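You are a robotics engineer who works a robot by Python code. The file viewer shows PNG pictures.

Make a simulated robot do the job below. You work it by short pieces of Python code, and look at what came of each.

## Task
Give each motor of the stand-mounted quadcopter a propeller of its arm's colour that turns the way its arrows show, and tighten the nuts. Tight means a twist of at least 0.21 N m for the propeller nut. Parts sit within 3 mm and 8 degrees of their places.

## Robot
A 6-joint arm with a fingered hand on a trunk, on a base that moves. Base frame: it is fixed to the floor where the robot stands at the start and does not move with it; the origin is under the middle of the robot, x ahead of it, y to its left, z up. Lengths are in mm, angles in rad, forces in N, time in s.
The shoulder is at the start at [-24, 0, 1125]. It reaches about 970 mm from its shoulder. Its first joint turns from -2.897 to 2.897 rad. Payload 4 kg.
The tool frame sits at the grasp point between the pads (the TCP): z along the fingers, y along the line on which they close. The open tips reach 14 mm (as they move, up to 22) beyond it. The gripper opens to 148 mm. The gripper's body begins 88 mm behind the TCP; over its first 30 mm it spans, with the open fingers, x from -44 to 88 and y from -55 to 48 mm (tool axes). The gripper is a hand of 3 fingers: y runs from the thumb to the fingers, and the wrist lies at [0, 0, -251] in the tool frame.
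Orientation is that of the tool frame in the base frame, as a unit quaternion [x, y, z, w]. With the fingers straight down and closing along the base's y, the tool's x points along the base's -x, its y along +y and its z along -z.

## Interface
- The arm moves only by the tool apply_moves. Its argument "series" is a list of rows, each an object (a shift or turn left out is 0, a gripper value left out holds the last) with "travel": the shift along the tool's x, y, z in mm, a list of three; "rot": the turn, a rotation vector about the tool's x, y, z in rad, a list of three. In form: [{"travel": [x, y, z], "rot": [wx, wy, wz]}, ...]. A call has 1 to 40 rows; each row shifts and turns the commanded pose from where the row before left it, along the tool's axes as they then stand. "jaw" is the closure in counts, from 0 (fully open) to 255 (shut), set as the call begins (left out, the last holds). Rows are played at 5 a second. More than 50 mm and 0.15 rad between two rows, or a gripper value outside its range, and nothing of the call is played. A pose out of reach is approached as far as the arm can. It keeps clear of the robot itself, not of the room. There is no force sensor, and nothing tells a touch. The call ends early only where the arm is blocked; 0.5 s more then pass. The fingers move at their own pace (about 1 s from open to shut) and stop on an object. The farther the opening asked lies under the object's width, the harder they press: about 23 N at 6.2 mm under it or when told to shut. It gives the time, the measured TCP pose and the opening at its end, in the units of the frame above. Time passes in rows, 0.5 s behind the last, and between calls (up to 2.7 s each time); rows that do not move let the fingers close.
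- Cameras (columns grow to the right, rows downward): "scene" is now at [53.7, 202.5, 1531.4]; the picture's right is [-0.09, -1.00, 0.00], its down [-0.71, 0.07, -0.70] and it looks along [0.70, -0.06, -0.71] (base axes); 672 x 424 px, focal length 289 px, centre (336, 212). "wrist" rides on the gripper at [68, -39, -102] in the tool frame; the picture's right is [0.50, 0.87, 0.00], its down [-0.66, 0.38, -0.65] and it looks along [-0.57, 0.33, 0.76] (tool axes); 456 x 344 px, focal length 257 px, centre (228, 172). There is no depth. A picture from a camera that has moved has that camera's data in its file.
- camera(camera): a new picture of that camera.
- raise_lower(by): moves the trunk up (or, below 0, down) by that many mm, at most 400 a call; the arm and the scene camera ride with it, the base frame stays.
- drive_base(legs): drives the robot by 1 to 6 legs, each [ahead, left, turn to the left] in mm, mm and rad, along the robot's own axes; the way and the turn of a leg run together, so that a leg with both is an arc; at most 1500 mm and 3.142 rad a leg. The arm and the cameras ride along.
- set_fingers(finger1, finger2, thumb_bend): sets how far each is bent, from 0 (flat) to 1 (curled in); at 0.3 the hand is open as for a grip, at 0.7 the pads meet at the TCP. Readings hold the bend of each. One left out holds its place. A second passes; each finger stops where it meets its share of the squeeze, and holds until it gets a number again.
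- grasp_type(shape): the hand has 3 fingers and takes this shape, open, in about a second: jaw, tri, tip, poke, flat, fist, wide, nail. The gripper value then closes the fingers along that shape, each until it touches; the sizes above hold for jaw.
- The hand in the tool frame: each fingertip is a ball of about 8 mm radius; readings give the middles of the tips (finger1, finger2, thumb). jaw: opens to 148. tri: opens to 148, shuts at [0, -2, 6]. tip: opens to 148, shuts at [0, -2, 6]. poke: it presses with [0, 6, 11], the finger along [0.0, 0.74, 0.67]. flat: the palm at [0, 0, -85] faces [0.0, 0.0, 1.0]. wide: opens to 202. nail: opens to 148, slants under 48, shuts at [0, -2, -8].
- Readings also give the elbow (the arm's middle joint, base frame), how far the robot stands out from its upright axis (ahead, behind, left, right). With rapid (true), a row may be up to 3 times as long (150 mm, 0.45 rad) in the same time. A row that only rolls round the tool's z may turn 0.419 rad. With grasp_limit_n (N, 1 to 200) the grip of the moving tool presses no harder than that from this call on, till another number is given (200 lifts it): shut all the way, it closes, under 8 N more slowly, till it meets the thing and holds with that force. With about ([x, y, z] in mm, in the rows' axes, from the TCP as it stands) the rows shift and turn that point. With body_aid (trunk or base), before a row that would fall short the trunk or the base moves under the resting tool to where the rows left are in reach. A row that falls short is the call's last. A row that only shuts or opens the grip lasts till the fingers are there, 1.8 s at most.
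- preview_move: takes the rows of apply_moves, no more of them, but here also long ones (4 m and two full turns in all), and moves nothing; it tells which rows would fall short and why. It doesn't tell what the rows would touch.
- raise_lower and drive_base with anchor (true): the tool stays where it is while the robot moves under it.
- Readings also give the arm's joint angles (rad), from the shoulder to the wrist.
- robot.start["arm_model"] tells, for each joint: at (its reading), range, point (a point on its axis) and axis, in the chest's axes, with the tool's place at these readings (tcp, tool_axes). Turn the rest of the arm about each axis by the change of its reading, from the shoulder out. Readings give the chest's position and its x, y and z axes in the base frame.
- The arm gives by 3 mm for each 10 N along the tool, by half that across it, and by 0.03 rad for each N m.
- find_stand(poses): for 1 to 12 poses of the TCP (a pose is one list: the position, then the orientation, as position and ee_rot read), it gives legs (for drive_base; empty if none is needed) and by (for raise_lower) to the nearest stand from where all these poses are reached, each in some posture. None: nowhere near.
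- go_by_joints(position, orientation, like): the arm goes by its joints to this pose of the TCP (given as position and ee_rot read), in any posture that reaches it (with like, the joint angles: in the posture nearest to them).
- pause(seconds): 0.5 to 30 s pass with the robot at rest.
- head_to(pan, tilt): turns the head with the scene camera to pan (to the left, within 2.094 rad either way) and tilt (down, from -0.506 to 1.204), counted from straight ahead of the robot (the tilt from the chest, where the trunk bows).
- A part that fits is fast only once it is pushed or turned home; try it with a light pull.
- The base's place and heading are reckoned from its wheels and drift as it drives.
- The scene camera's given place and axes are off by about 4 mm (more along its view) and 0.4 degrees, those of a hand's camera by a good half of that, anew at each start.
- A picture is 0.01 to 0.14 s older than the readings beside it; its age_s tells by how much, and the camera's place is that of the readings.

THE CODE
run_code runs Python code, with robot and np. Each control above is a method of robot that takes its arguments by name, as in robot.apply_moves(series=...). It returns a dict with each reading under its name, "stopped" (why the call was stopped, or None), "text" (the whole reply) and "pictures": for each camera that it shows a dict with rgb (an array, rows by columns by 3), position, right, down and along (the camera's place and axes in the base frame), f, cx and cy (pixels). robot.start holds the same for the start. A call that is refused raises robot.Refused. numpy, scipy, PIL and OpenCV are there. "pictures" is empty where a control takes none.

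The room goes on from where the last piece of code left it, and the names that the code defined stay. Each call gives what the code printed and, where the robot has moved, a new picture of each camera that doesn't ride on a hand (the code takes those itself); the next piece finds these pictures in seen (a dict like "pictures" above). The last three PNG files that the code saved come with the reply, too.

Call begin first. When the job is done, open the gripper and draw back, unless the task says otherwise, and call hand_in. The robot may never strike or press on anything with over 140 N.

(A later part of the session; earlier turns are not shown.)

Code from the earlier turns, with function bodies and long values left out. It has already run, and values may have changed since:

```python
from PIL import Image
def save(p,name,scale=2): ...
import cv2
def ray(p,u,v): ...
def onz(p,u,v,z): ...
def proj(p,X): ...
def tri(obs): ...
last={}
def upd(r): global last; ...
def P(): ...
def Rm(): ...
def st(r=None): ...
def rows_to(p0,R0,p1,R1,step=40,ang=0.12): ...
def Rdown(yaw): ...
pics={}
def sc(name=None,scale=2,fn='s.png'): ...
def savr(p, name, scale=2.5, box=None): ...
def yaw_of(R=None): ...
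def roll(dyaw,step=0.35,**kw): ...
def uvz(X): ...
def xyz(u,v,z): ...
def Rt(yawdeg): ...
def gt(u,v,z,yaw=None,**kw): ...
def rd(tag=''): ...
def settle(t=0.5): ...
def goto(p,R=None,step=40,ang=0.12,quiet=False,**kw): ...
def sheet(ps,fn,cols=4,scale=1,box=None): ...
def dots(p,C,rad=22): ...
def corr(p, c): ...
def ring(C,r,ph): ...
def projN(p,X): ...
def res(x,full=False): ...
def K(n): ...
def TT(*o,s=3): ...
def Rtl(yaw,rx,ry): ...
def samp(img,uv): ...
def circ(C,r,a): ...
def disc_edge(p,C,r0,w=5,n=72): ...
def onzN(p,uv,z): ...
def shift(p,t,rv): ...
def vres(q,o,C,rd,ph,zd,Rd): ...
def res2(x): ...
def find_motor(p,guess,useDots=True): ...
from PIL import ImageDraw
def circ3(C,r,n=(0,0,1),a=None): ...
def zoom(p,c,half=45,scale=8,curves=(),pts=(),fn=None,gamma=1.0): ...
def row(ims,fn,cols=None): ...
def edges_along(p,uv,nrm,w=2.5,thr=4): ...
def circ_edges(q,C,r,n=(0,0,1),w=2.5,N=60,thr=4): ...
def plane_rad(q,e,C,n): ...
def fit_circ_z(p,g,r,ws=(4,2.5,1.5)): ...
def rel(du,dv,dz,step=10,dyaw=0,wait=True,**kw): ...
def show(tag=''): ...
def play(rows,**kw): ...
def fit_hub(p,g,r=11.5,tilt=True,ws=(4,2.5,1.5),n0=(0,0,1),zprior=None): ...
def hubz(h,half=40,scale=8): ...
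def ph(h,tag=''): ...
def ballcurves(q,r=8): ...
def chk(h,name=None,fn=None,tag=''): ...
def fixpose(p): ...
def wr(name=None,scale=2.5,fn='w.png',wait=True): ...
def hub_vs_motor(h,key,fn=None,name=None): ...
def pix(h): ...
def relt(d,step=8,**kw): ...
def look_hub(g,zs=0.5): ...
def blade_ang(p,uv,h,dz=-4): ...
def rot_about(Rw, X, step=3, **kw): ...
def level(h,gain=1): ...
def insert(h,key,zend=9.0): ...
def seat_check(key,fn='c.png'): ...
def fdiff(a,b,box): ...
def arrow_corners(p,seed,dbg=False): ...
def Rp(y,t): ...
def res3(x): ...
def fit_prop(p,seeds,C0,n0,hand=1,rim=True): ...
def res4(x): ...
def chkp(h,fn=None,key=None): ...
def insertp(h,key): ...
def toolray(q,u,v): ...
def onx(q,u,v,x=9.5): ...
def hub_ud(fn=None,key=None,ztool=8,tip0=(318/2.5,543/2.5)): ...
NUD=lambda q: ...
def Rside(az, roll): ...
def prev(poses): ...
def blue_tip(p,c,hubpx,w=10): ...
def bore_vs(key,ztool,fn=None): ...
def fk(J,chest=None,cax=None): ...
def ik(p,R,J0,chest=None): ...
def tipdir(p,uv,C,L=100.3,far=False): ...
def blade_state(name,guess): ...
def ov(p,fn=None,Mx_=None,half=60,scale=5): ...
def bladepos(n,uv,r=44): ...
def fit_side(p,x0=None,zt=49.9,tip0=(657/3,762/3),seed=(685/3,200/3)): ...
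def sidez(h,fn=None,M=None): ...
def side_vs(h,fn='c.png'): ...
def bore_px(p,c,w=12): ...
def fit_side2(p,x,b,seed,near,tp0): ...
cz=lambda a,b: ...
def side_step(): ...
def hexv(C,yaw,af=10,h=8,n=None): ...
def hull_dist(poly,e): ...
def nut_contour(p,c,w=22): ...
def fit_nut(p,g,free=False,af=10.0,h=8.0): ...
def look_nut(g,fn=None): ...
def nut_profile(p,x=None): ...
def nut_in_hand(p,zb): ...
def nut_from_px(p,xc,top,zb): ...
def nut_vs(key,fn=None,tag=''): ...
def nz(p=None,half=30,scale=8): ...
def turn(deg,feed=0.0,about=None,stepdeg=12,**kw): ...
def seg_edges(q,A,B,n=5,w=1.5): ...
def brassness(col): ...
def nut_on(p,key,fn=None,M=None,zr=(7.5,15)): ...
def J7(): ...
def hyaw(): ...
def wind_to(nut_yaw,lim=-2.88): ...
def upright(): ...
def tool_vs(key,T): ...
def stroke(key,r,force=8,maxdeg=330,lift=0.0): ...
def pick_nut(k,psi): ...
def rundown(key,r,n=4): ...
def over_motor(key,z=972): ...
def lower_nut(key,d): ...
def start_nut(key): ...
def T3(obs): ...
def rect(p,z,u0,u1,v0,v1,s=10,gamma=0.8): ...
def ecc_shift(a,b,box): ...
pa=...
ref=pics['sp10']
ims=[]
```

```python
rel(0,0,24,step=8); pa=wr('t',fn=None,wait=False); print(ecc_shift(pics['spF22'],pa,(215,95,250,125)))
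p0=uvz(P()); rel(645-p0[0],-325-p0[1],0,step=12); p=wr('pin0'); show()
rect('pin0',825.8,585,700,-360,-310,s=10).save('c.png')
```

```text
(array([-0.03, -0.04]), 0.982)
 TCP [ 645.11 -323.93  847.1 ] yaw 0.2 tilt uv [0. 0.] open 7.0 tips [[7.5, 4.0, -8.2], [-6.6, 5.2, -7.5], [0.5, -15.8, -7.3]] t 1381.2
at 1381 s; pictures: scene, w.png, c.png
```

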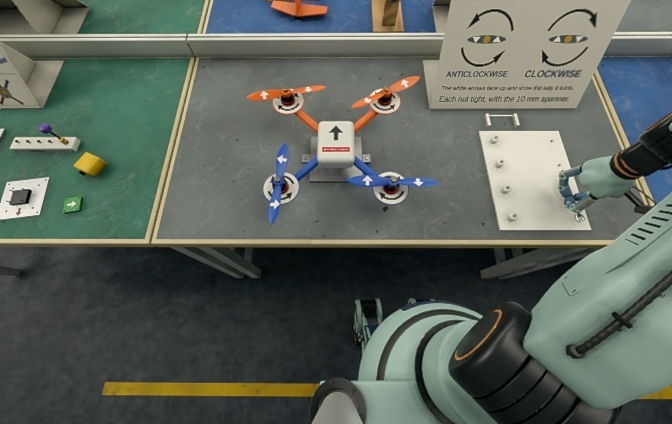

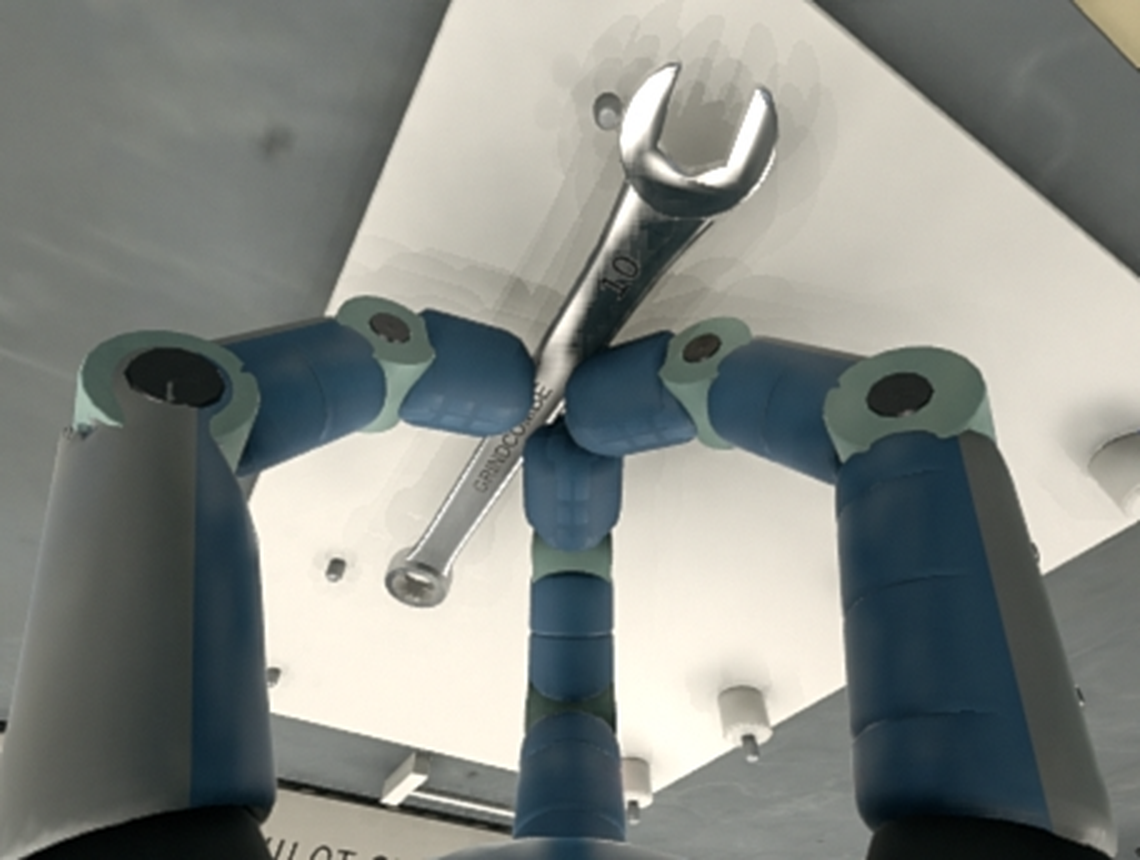

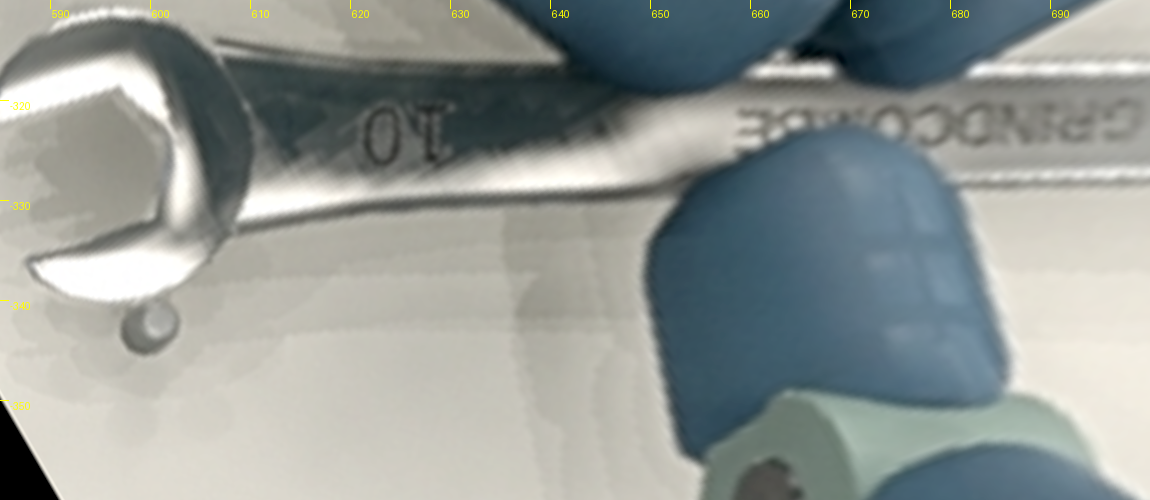

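```python
def rectT(p,z,x0,x1,y0,y1,s=14,gamma=0.8,ticks=5):
    # view from above: tool +x to the right, tool +y down
    q=K(p); X,Y=np.meshgrid(np.arange(x0,x1,1/s),np.arange(y0,y1,1/s))
    W=q['tcp']+np.stack([X,Y,np.full_like(X,z)],-1).reshape(-1,3)@q['R'].T; px=projN(q,W).reshape(X.shape+(2,))-0.5
    im=cv2.remap(q['rgb'],px[...,0].astype(np.float32),px[...,1].astype(np.float32),cv2.INTER_CUBIC)
    im=Image.fromarray((255*(im/255.)**gamma).astype(np.uint8)); d=ImageDraw.Draw(im)
    if ticks:
        for u in range(int(np.ceil(x0/ticks)*ticks),int(x1),ticks): d.line([((u-x0)*s,0),((u-x0)*s,8)],fill=(255,0,0)); d.text(((u-x0)*s+2,8),str(u),fill=(255,0,0))
        for v in range(int(np.ceil(y0/ticks)*ticks),int(y1),ticks): d.line([(0,(v-y0)*s),(8,(v-y0)*s)],fill=(255,0,0)); d.text((10,(v-y0)*s),str(v),fill=(255,0,0))
    return im
row([rectT(n,-4.2,35,70,-20,10,s=18) for n in ('sp9','spF22','pin0')],'c.png')
row([rectT('sp9',-4.2,-85,70,-20,10,s=10),rectT('pin0',-4.2,-85,70,-20,10,s=10),zoom(pics['pin0'],(134,227),12,12)],'d.png',1)
q=K('pin0')
for a in [(135,224.5),(133.3,230.5)]: print(uvz(onz(q,*a,825.8)),uvz(onz(q,*a,830.8)))
```

```text
[ 749.07 -345.86  825.8 ] [ 742.   -346.62  830.8 ]
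[ 757.17 -344.76  825.8 ] [ 749.77 -345.57  830.8 ]
at 1381 s; pictures: c.png, d.png
```

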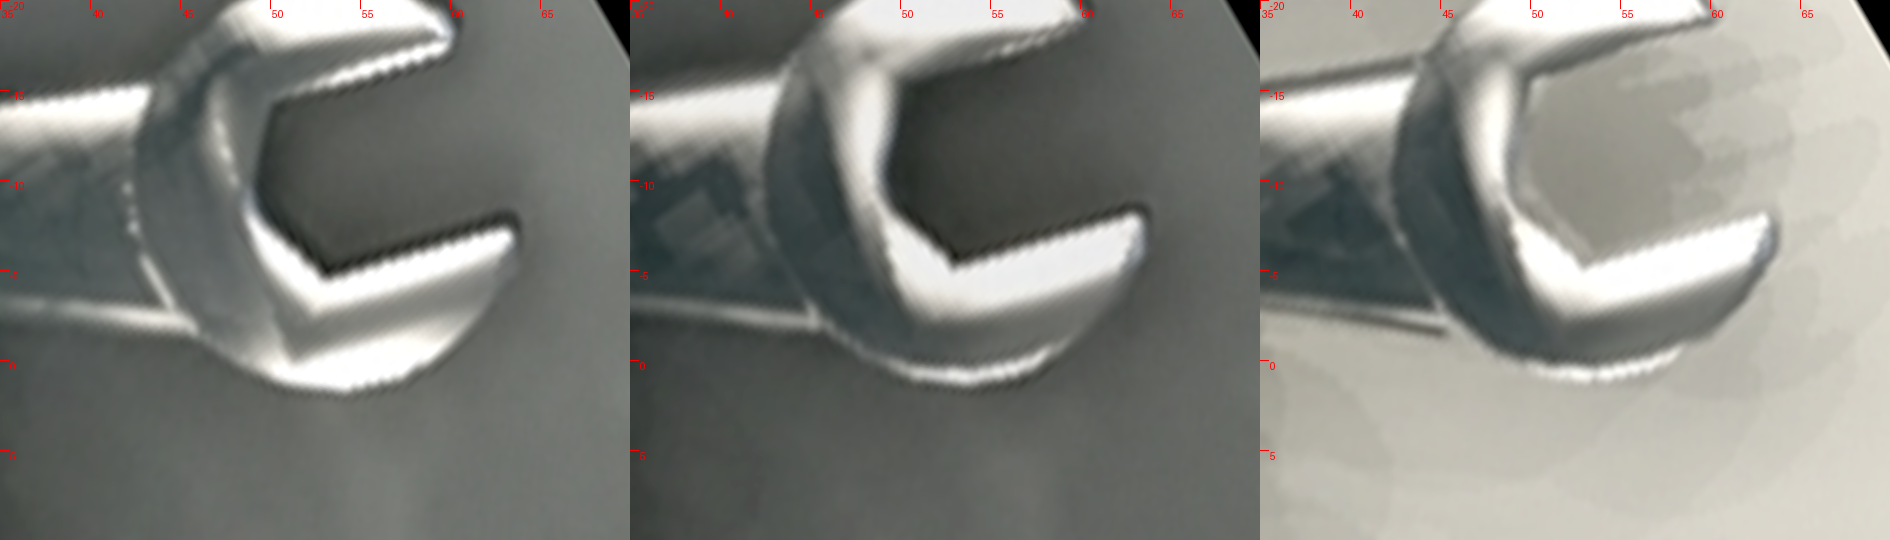

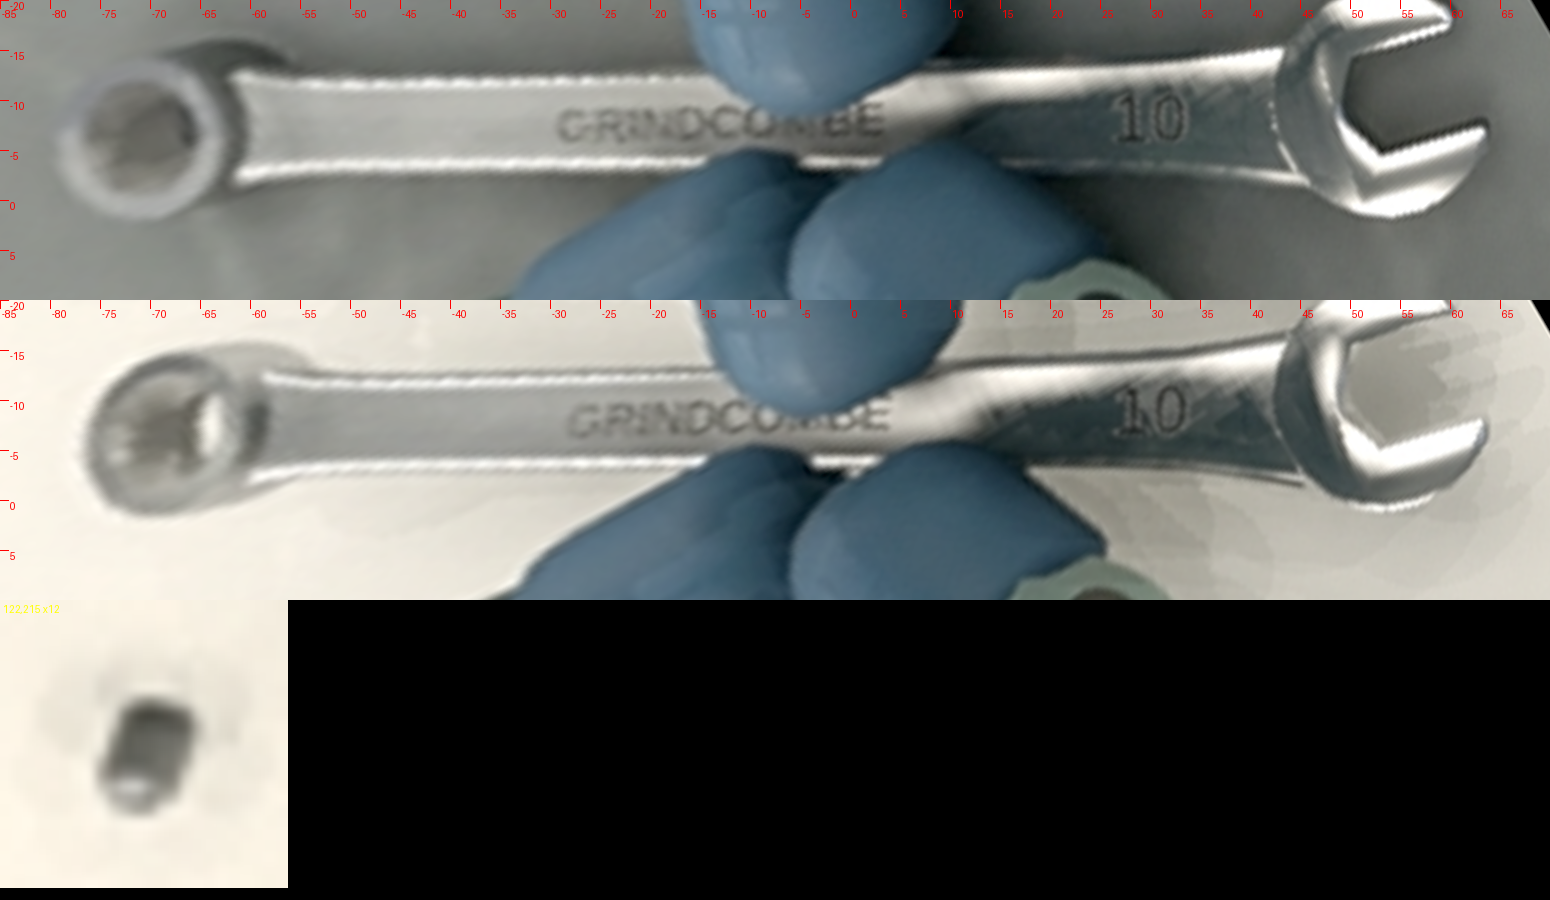

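```python
rel(0,0,40,step=8); p0=uvz(P()); rel(790-p0[0],-270-p0[1],0,step=12); p=wr('rest0'); show(); print(J7())
rel(0,0,0,dyaw=-30); p=wr('rest1',fn='w2.png')
```

```text
TCP [ 789.32 -268.03  886.7 ] yaw 0.2 tilt uv [0. 0.] open 7.0 tips [[7.5, 4.0, -8.2], [-6.6, 5.2, -7.5], [0.5, -15.8, -7.3]] t 1387.1
-2.208
at 1390 s; pictures: scene, w.png, w2.png
```

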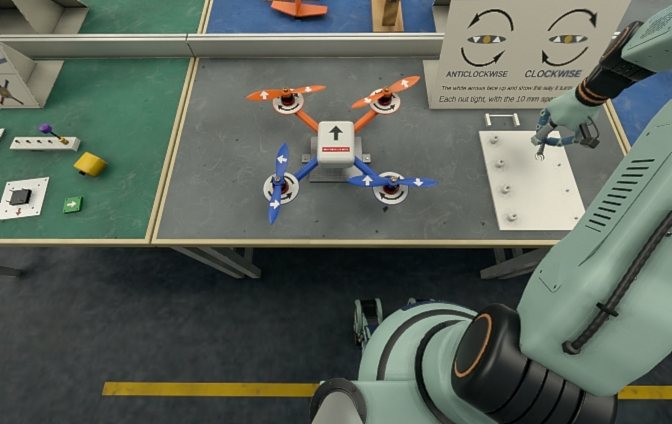

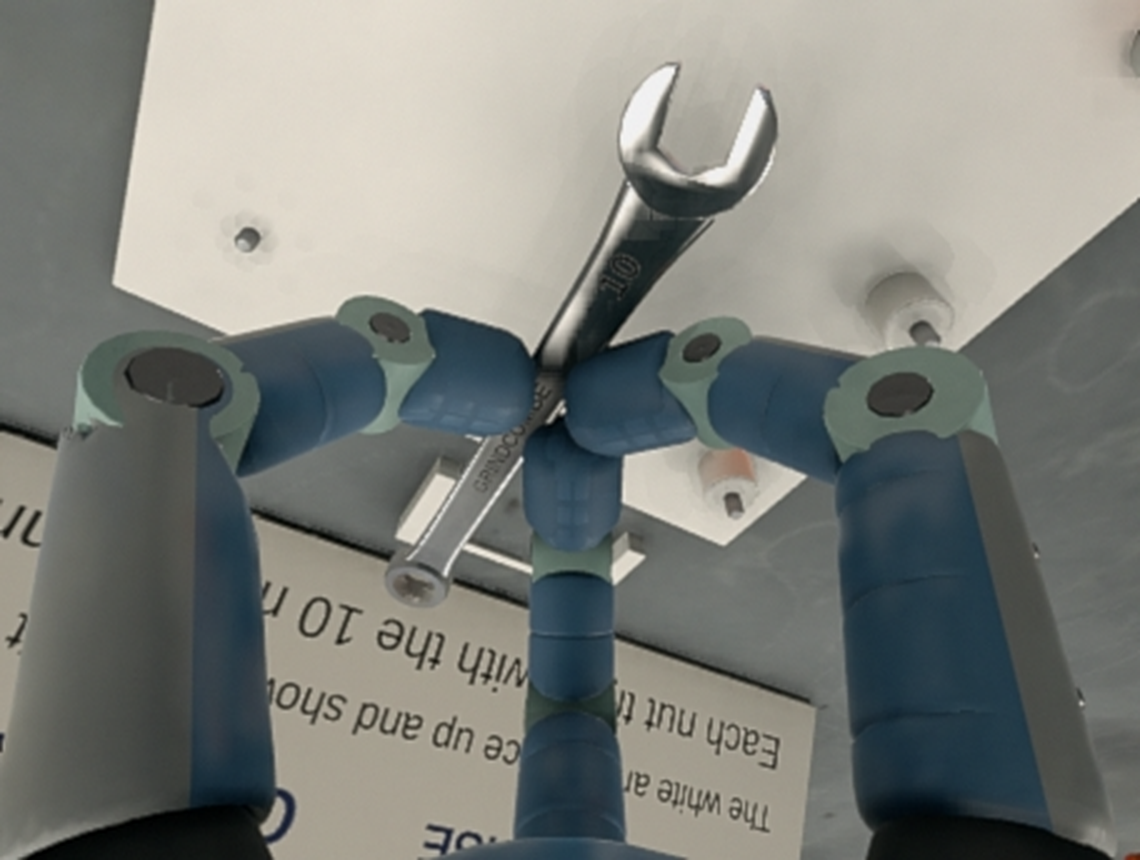

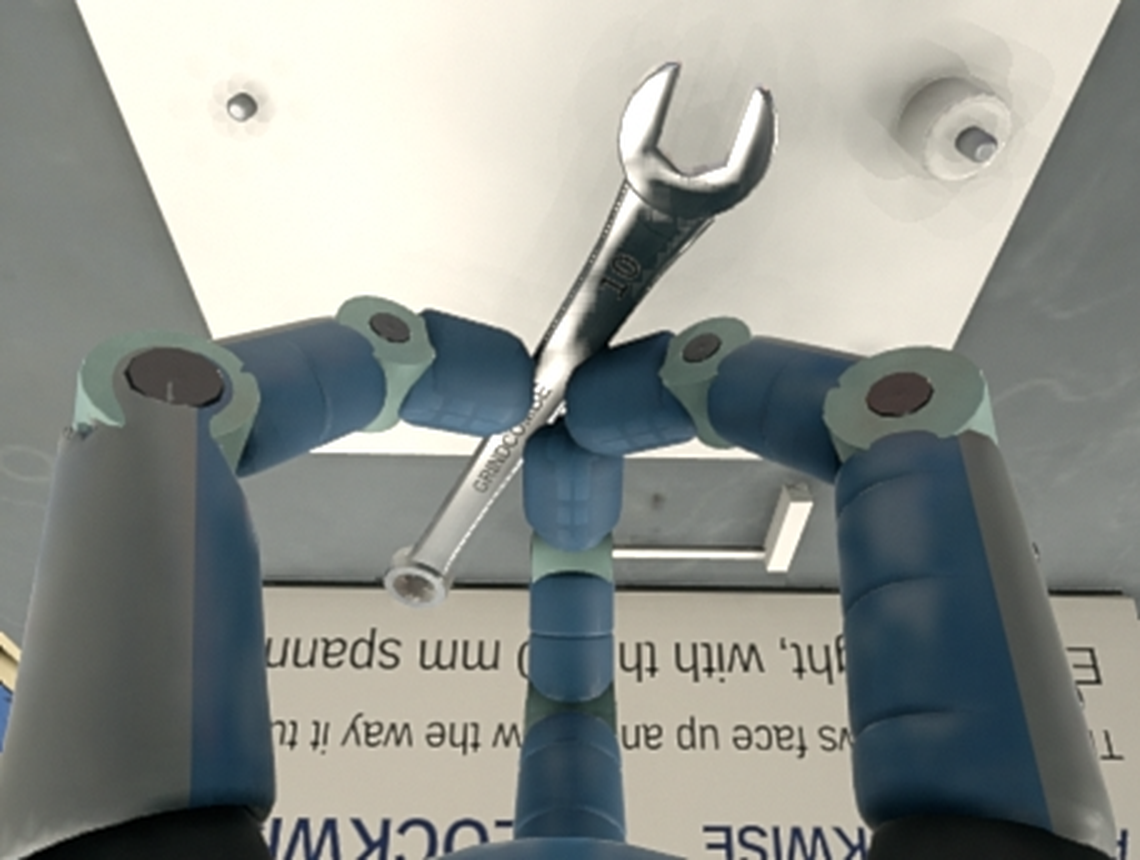

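```python
rel(30,40,0,step=8,dyaw=-30); p=wr('rest2',fn=None); rel(30,0,0,step=8,dyaw=-30); p=wr('rest3',fn='w2.png'); show()
Image.fromarray(pics['rest2']['rgb']).resize((1140,860),Image.BICUBIC).save('w.png')
```

```text
TCP [ 849.83 -230.01  885.3 ] yaw -89.9 tilt uv [-0.16  0.02] open 7.0 tips [[7.5, 4.0, -8.2], [-6.6, 5.2, -7.5], [0.5, -15.8, -7.3]] t 1394.8
at 1395 s; pictures: scene, w2.png, w.png
```

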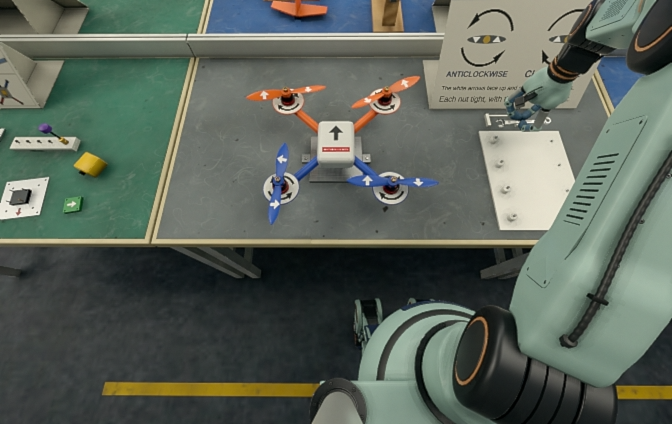

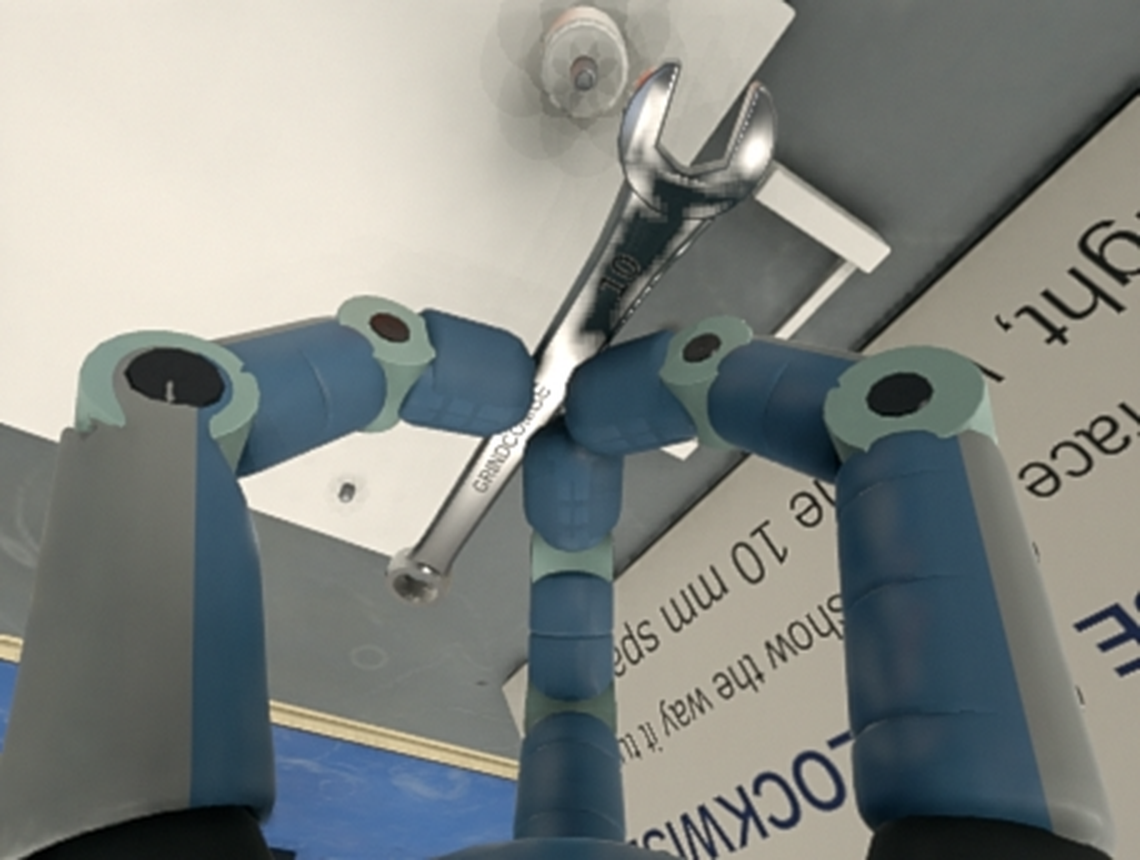

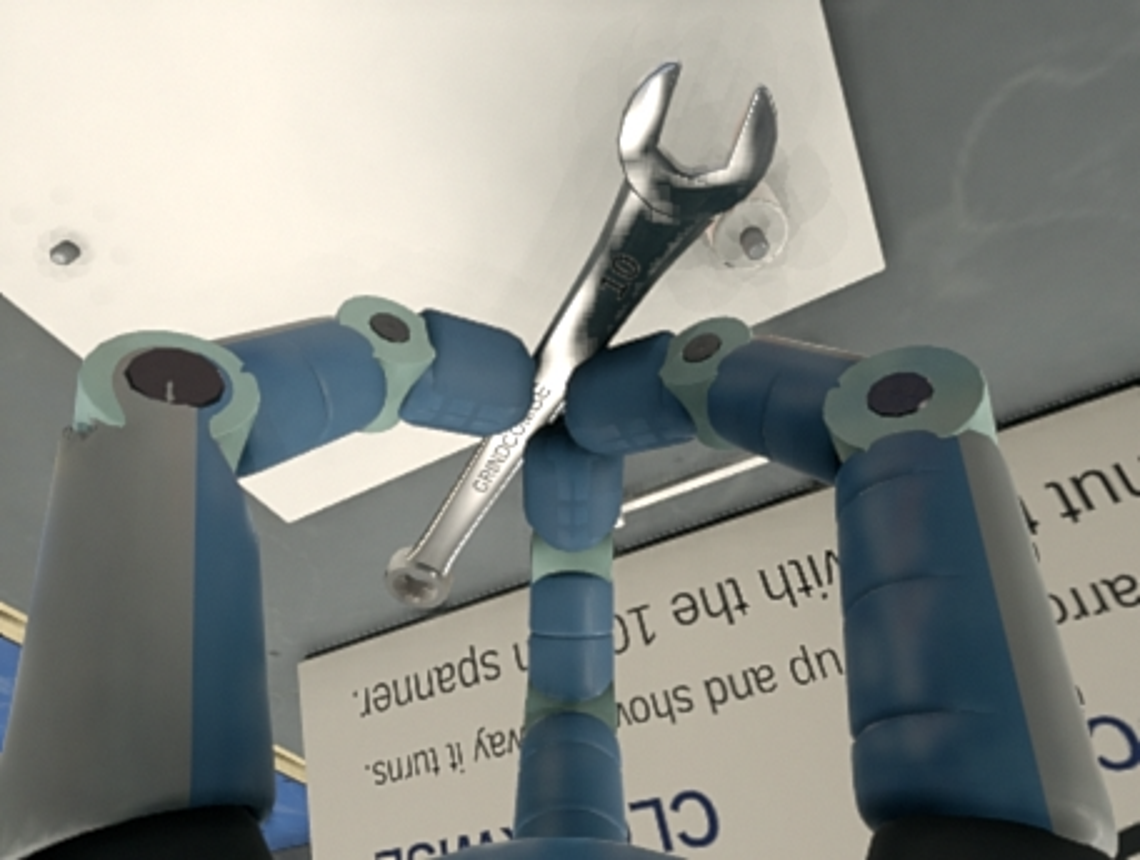

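```python
s=2.5
print('L far outer top',TT(('rest1',789,571),('rest3',891,250),s=s))
print('L far inner top',TT(('rest1',766,571),('rest3',869,274),s=s))
print('L near outer top',TT(('rest1',812,502),('rest3',779,165),('rest0',644,556),s=s))
print('L near inner top',TT(('rest1',790,502),('rest3',755,195),s=s))
for nm,x,y in [('rest0',436,475),('rest0',455,480),('rest0',397,537),('rest3',686,459)]:
    print(nm,x,y,[uvz(onz(K(nm),x/s,y/s,z)) for z in (830,832,835)])
print('L near inner bottom',uvz(onz(K('rest1'),781/s,486/s,820.3)),'R near bottom',uvz(onz(K('rest0'),441/s,458/s,820.3)))
print('bar',uvz(onz(K('rest1'),700/s,554/s,824)),uvz(onz(K('rest3'),820/s,298/s,824)))
print('sign foot',uvz(onz(K('rest1'),800/s,592/s,821)),uvz(onz(K('rest3'),1000/s,215/s,821)))
print('sign "10" ',TT(('rest0',318,625),('rest2',637,617),('rest3',770,545),s=s))
print('sign CL',TT(('rest2',697,817),('rest3',803,793),s=s))
row([zoom(pics['rest1'],(312,210),30,10),zoom(pics['rest3'],(328,90),35,8),zoom(pics['rest0'],(175,200),30,10)],'c.png')
```

```text
L far outer top (array([ 919.21, -183.19,  829.3 ]), array([0.07, 0.07]))
L far inner top (array([ 920.92, -191.48,  827.71]), array([0.26, 0.26]))
L near outer top (array([ 880.81, -182.37,  827.29]), array([0.61, 0.88, 0.51]))
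L near inner top (array([ 880.33, -190.72,  827.37]), array([0.58, 0.58]))
rest0 436 475 [array([ 878.16, -271.28,  830.  ]), array([ 876.15, -271.77,  832.  ]), array([ 873.13, -272.52,  835.  ])]
rest0 455 480 [array([ 877.12, -264.65,  830.  ]), array([ 875.13, -265.23,  832.  ]), array([ 872.13, -266.1 ,  835.  ])]
rest0 397 537 [array([ 916.25, -271.3 ,  830.  ]), array([ 913.76, -271.79,  832.  ]), array([ 910.01, -272.54,  835.  ])]
rest3 686 459 [array([ 917.86, -270.12,  830.  ]), array([ 916.48, -268.73,  832.  ]), array([ 914.42, -266.65,  835.  ])]
L near inner bottom [ 879.96 -192.69  820.3 ] R near bottom [ 879.08 -270.62  820.3 ]
bar [ 915.19 -218.43  824.  ] [ 916.9  -204.33  824.  ]
sign foot [ 945.04 -170.36  821.  ] [ 942.27 -163.    821.  ]
sign "10"  (array([ 963.31, -281.53,  840.59]), array([4.65, 4.09, 1.18]))
sign CL (array([ 905.7 , -245.84,  938.18]), array([5.09, 5.09]))
at 1395 s; pictures: c.png
```

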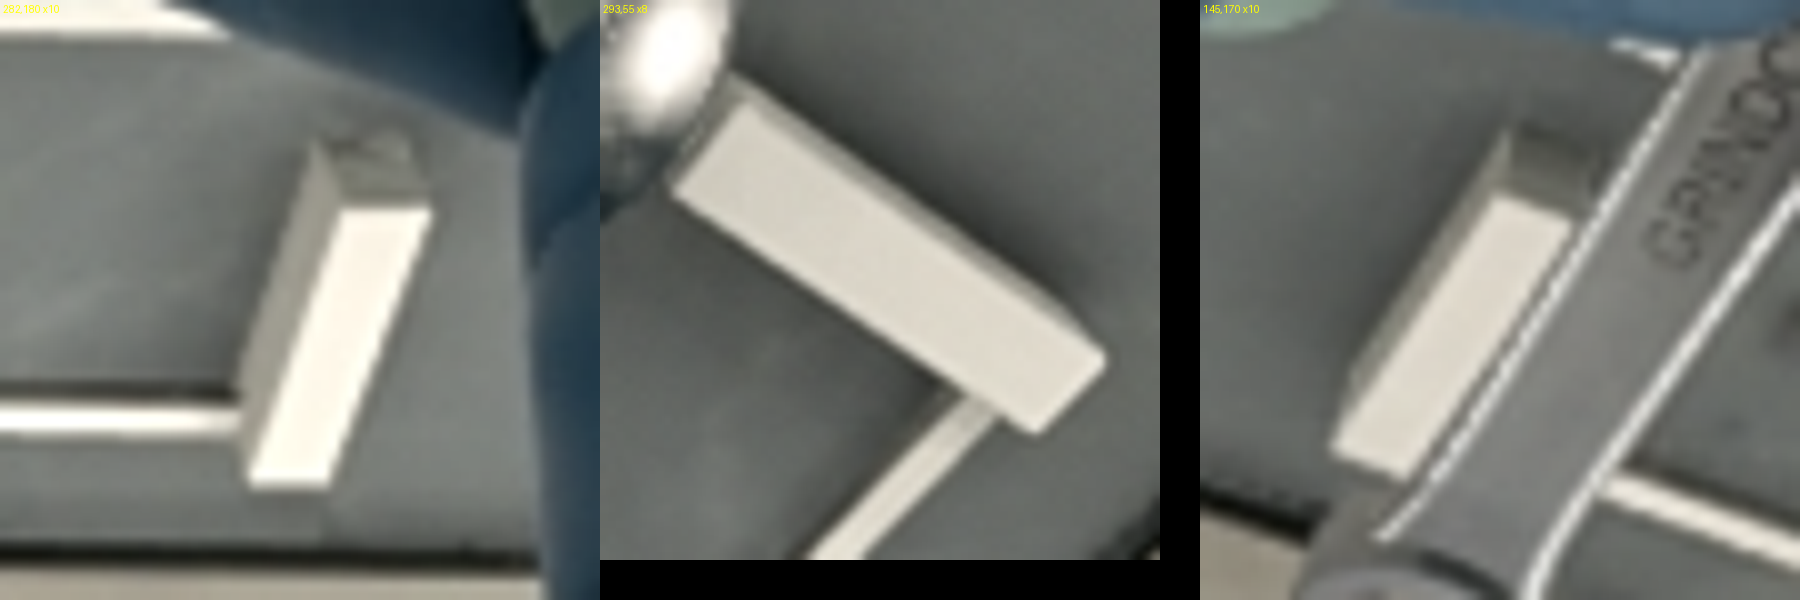

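```python
print('board far edge',uvz(onz(K('rest1'),700/2.5,458/2.5,825.8)),uvz(onz(K('rest2'),885/2.5,268/2.5,825.8)))
print('sign text',TT(('rest2',600,600),('rest3',733,563),s=2.5))
p0=uvz(P()); rel(898-p0[0],-223-p0[1],0,step=8); rel(0,0,840-p0[2],step=6); upright(); p=wr('rest4'); show()
rect('rest4',828,870,930,-280,-175,s=8).save('c.png')
```

```text
board far edge [ 860.68 -226.12  825.8 ] [ 860.75 -155.44  825.8 ]
sign text (array([ 955.13, -294.12,  835.41]), array([5.96, 5.96]))
 TCP [ 898.62 -222.81  840.1 ] yaw -89.9 tilt uv [-0.16  0.02] open 7.0 tips [[7.5, 4.0, -8.2], [-6.6, 5.2, -7.5], [0.5, -15.8, -7.3]] t 1400.2
at 1400 s; pictures: scene, w.png, c.png
```

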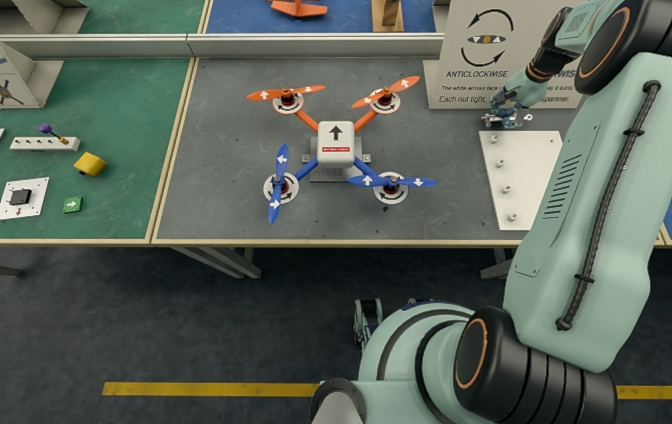

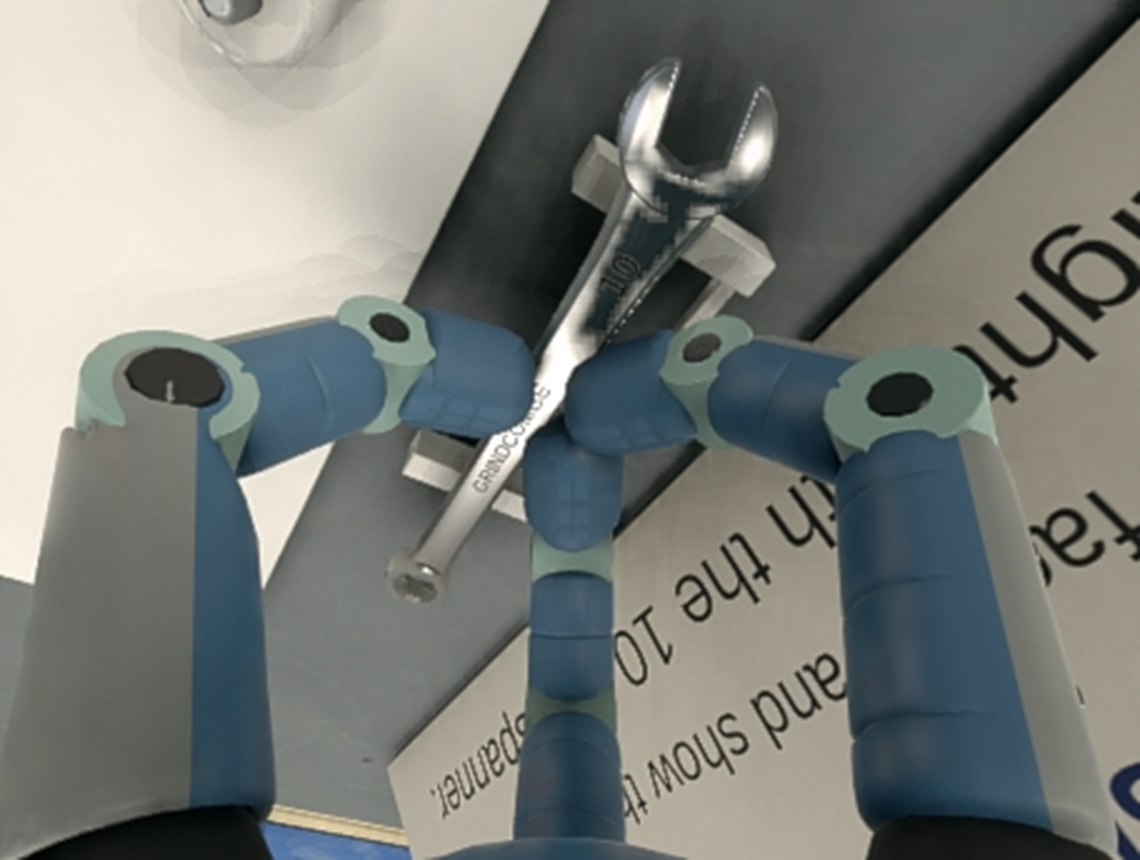

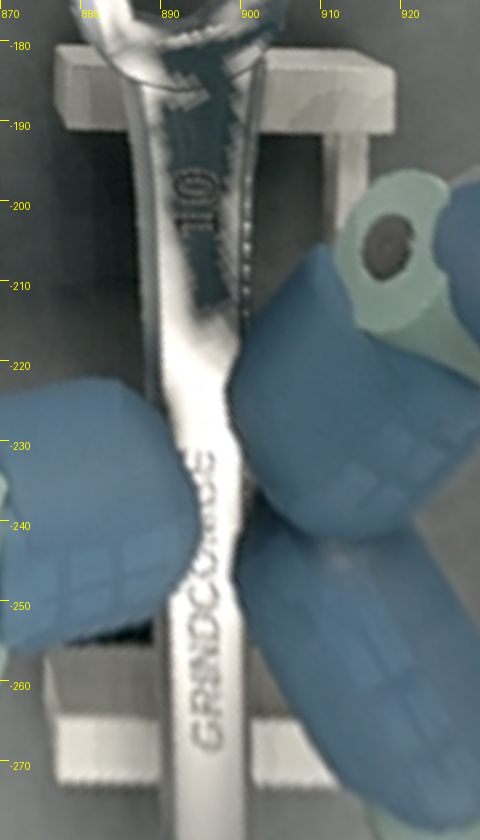

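```python
ref=pics['rest4']; rel(-1,0,-8,step=3); ims=[]
for i in range(7):
    rel(0,0,-0.9); p=wr('t',fn=None,wait=False)
    a=ecc_shift(ref,p,(252,24,312,80)); b=ecc_shift(ref,p,(152,220,182,245)); c=ecc_shift(ref,p,(186,175,206,200))
    print(uvz(P()),a,b,c,last['fingertips'])
    if np.abs(c[0]).max()>0.45 and i>=2: break
wr('rest5')
```

```text
[ 897.27 -220.89  831.4 ] (array([0.  , 0.01]), 0.997) (array([0.14, 0.05]), 0.935) (array([-0.07,  0.15]), 0.936) [[7.5, 4.0, -8.2], [-6.6, 5.2, -7.5], [0.5, -15.8, -7.3]]
[ 897.46 -221.36  830.5 ] (array([0.05, 0.12]), 0.986) (array([ 0.22, -0.1 ]), 0.9) (array([-0.18,  0.27]), 0.924) [[7.5, 4.0, -8.2], [-6.6, 5.2, -7.5], [0.5, -15.8, -7.3]]
[ 897.36 -221.33  830.4 ] (array([0.04, 0.27]), 0.965) (array([0.26, 0.06]), 0.891) (array([-0.09,  0.32]), 0.912) [[7.5, 4.0, -8.2], [-6.6, 5.2, -7.5], [0.5, -15.8, -7.3]]
[ 896.93 -222.56  830.4 ] (array([-0.01,  0.3 ]), 0.932) (array([0.42, 0.23]), 0.873) (array([0.12, 0.27]), 0.902) [[7.5, 4.0, -8.2], [-6.6, 5.2, -7.5], [0.5, -15.8, -7.3]]
[ 896.93 -222.56  830.  ] (array([0.09, 0.34]), 0.859) (array([0.42, 0.43]), 0.806) (array([0.06, 0.71]), 0.868) [[7.5, 4.0, -8.2], [-6.6, 5.2, -7.5], [0.5, -15.8, -7.3]]
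at 1407 s; pictures: scene, w.png
```

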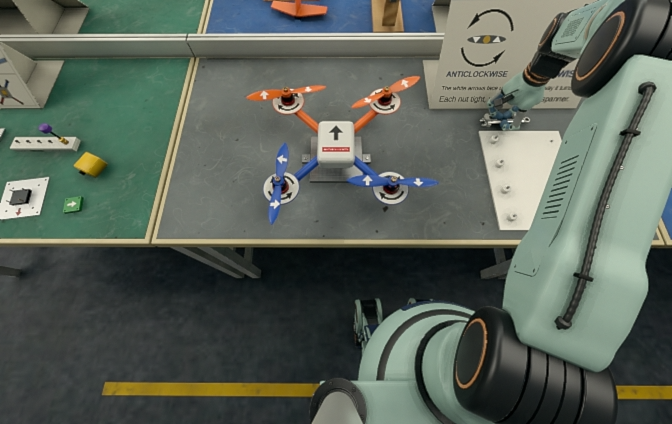

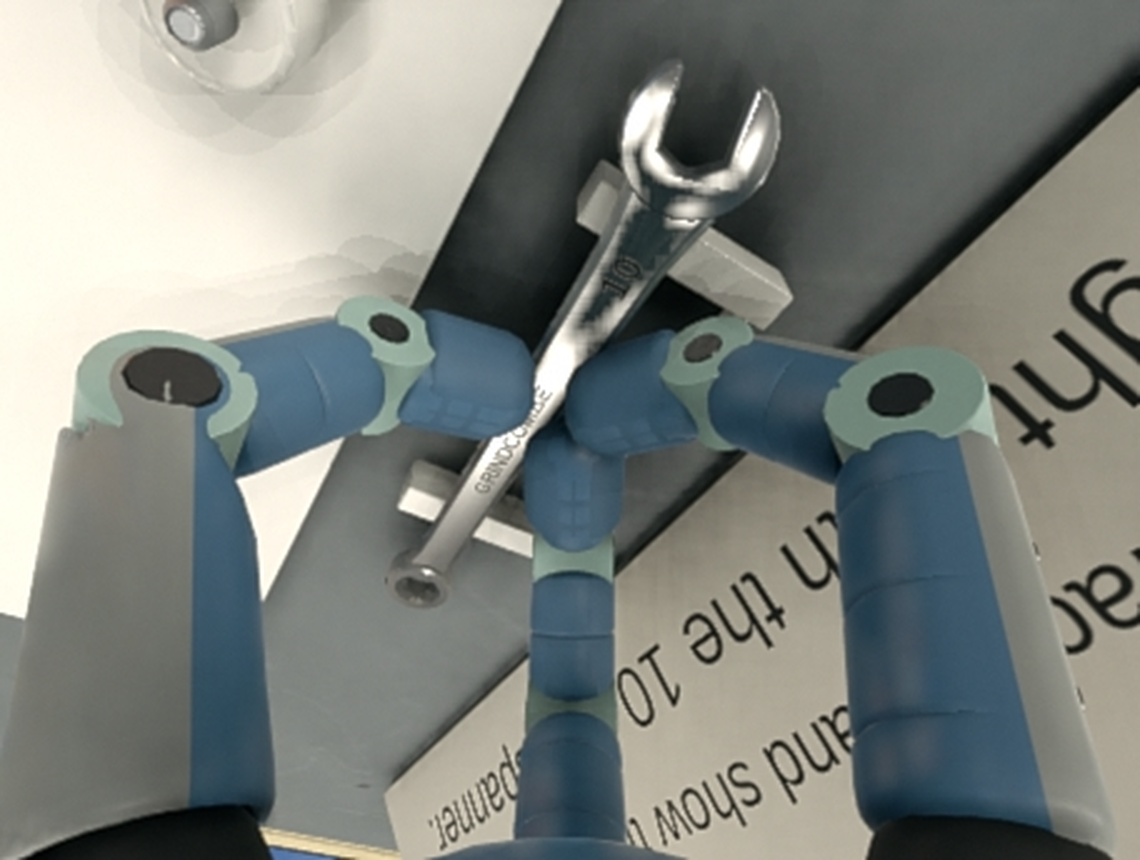

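```python
rel(0,0,1.2); play([{}]*4,jaw=212); settle(); pa=wr('rest6',fn=None,wait=False); show()
rel(0,0,40,step=8); p=wr('rest7'); show()
row([rect(n,831.5,870,930,-305,-150,s=6) for n in ('rest6','rest7')],'c.png')
```

```text
TCP [ 896.77 -221.59  829.1 ] yaw -89.9 tilt uv [-0.09 -0.07] open 24.8 tips [[17.6, 10.8, -7.9], [-17.5, 10.0, -7.5], [0.2, -21.1, -7.7]] t 1409.6
 TCP [ 896.65 -223.21  869.4 ] yaw -89.9 tilt uv [-0.09 -0.07] open 24.8 tips [[17.6, 10.8, -7.9], [-17.5, 10.0, -7.5], [0.2, -21.1, -7.7]] t 1412.0
at 1412 s; pictures: scene, w.png, c.png
```

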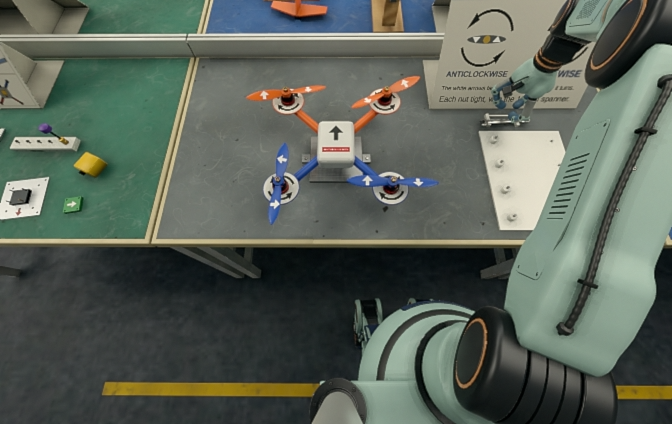

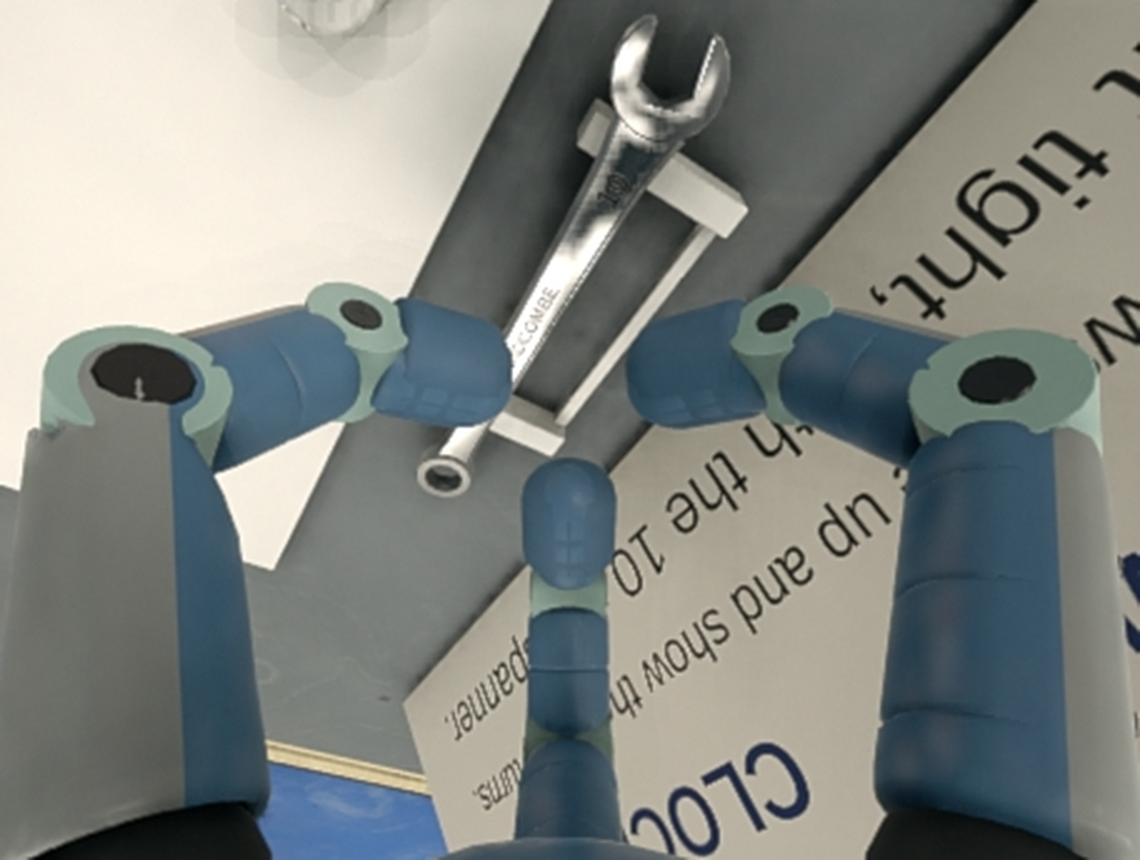

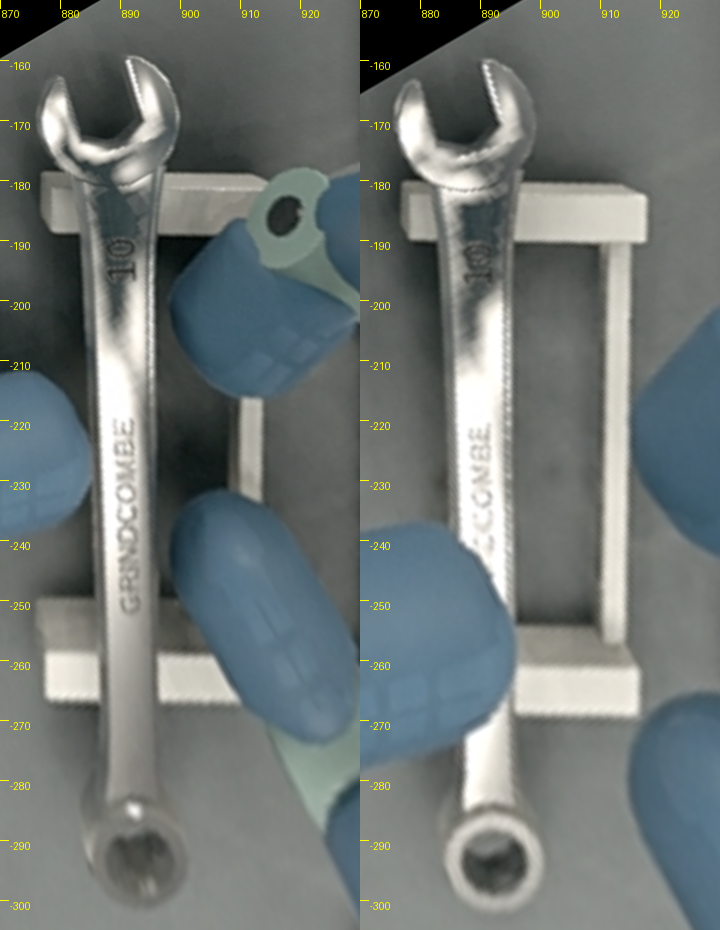

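```python
rel(-25,0,45,step=15); upd(robot.grasp_type(shape='tip')); play([{}]*5,jaw=210,grasp_limit_n=8); settle(); show()
p0=uvz(P()); rel(895-p0[0],-223.5-p0[1],852-p0[2],step=8,dyaw=1); upright(); p=wr('rest8'); show()
rectT('rest8',uvz(P())[2]-831.5,-85,70,-25,30,s=10).save('c.png')
```

```text
TCP [ 873.09 -222.33  913.5 ] yaw -89.9 tilt uv [-0.09 -0.07] open 25.1 tips [[17.5, 9.5, 5.9], [-17.6, 9.9, 6.3], [0.0, -20.8, 6.4]] t 1418.8
 TCP [ 894.18 -223.18  852.1 ] yaw -89.0 tilt uv [-0.09 -0.07] open 25.1 tips [[17.5, 9.5, 5.9], [-17.6, 9.9, 6.3], [0.0, -20.8, 6.4]] t 1422.0
at 1422 s; pictures: scene, w.png, c.png
```

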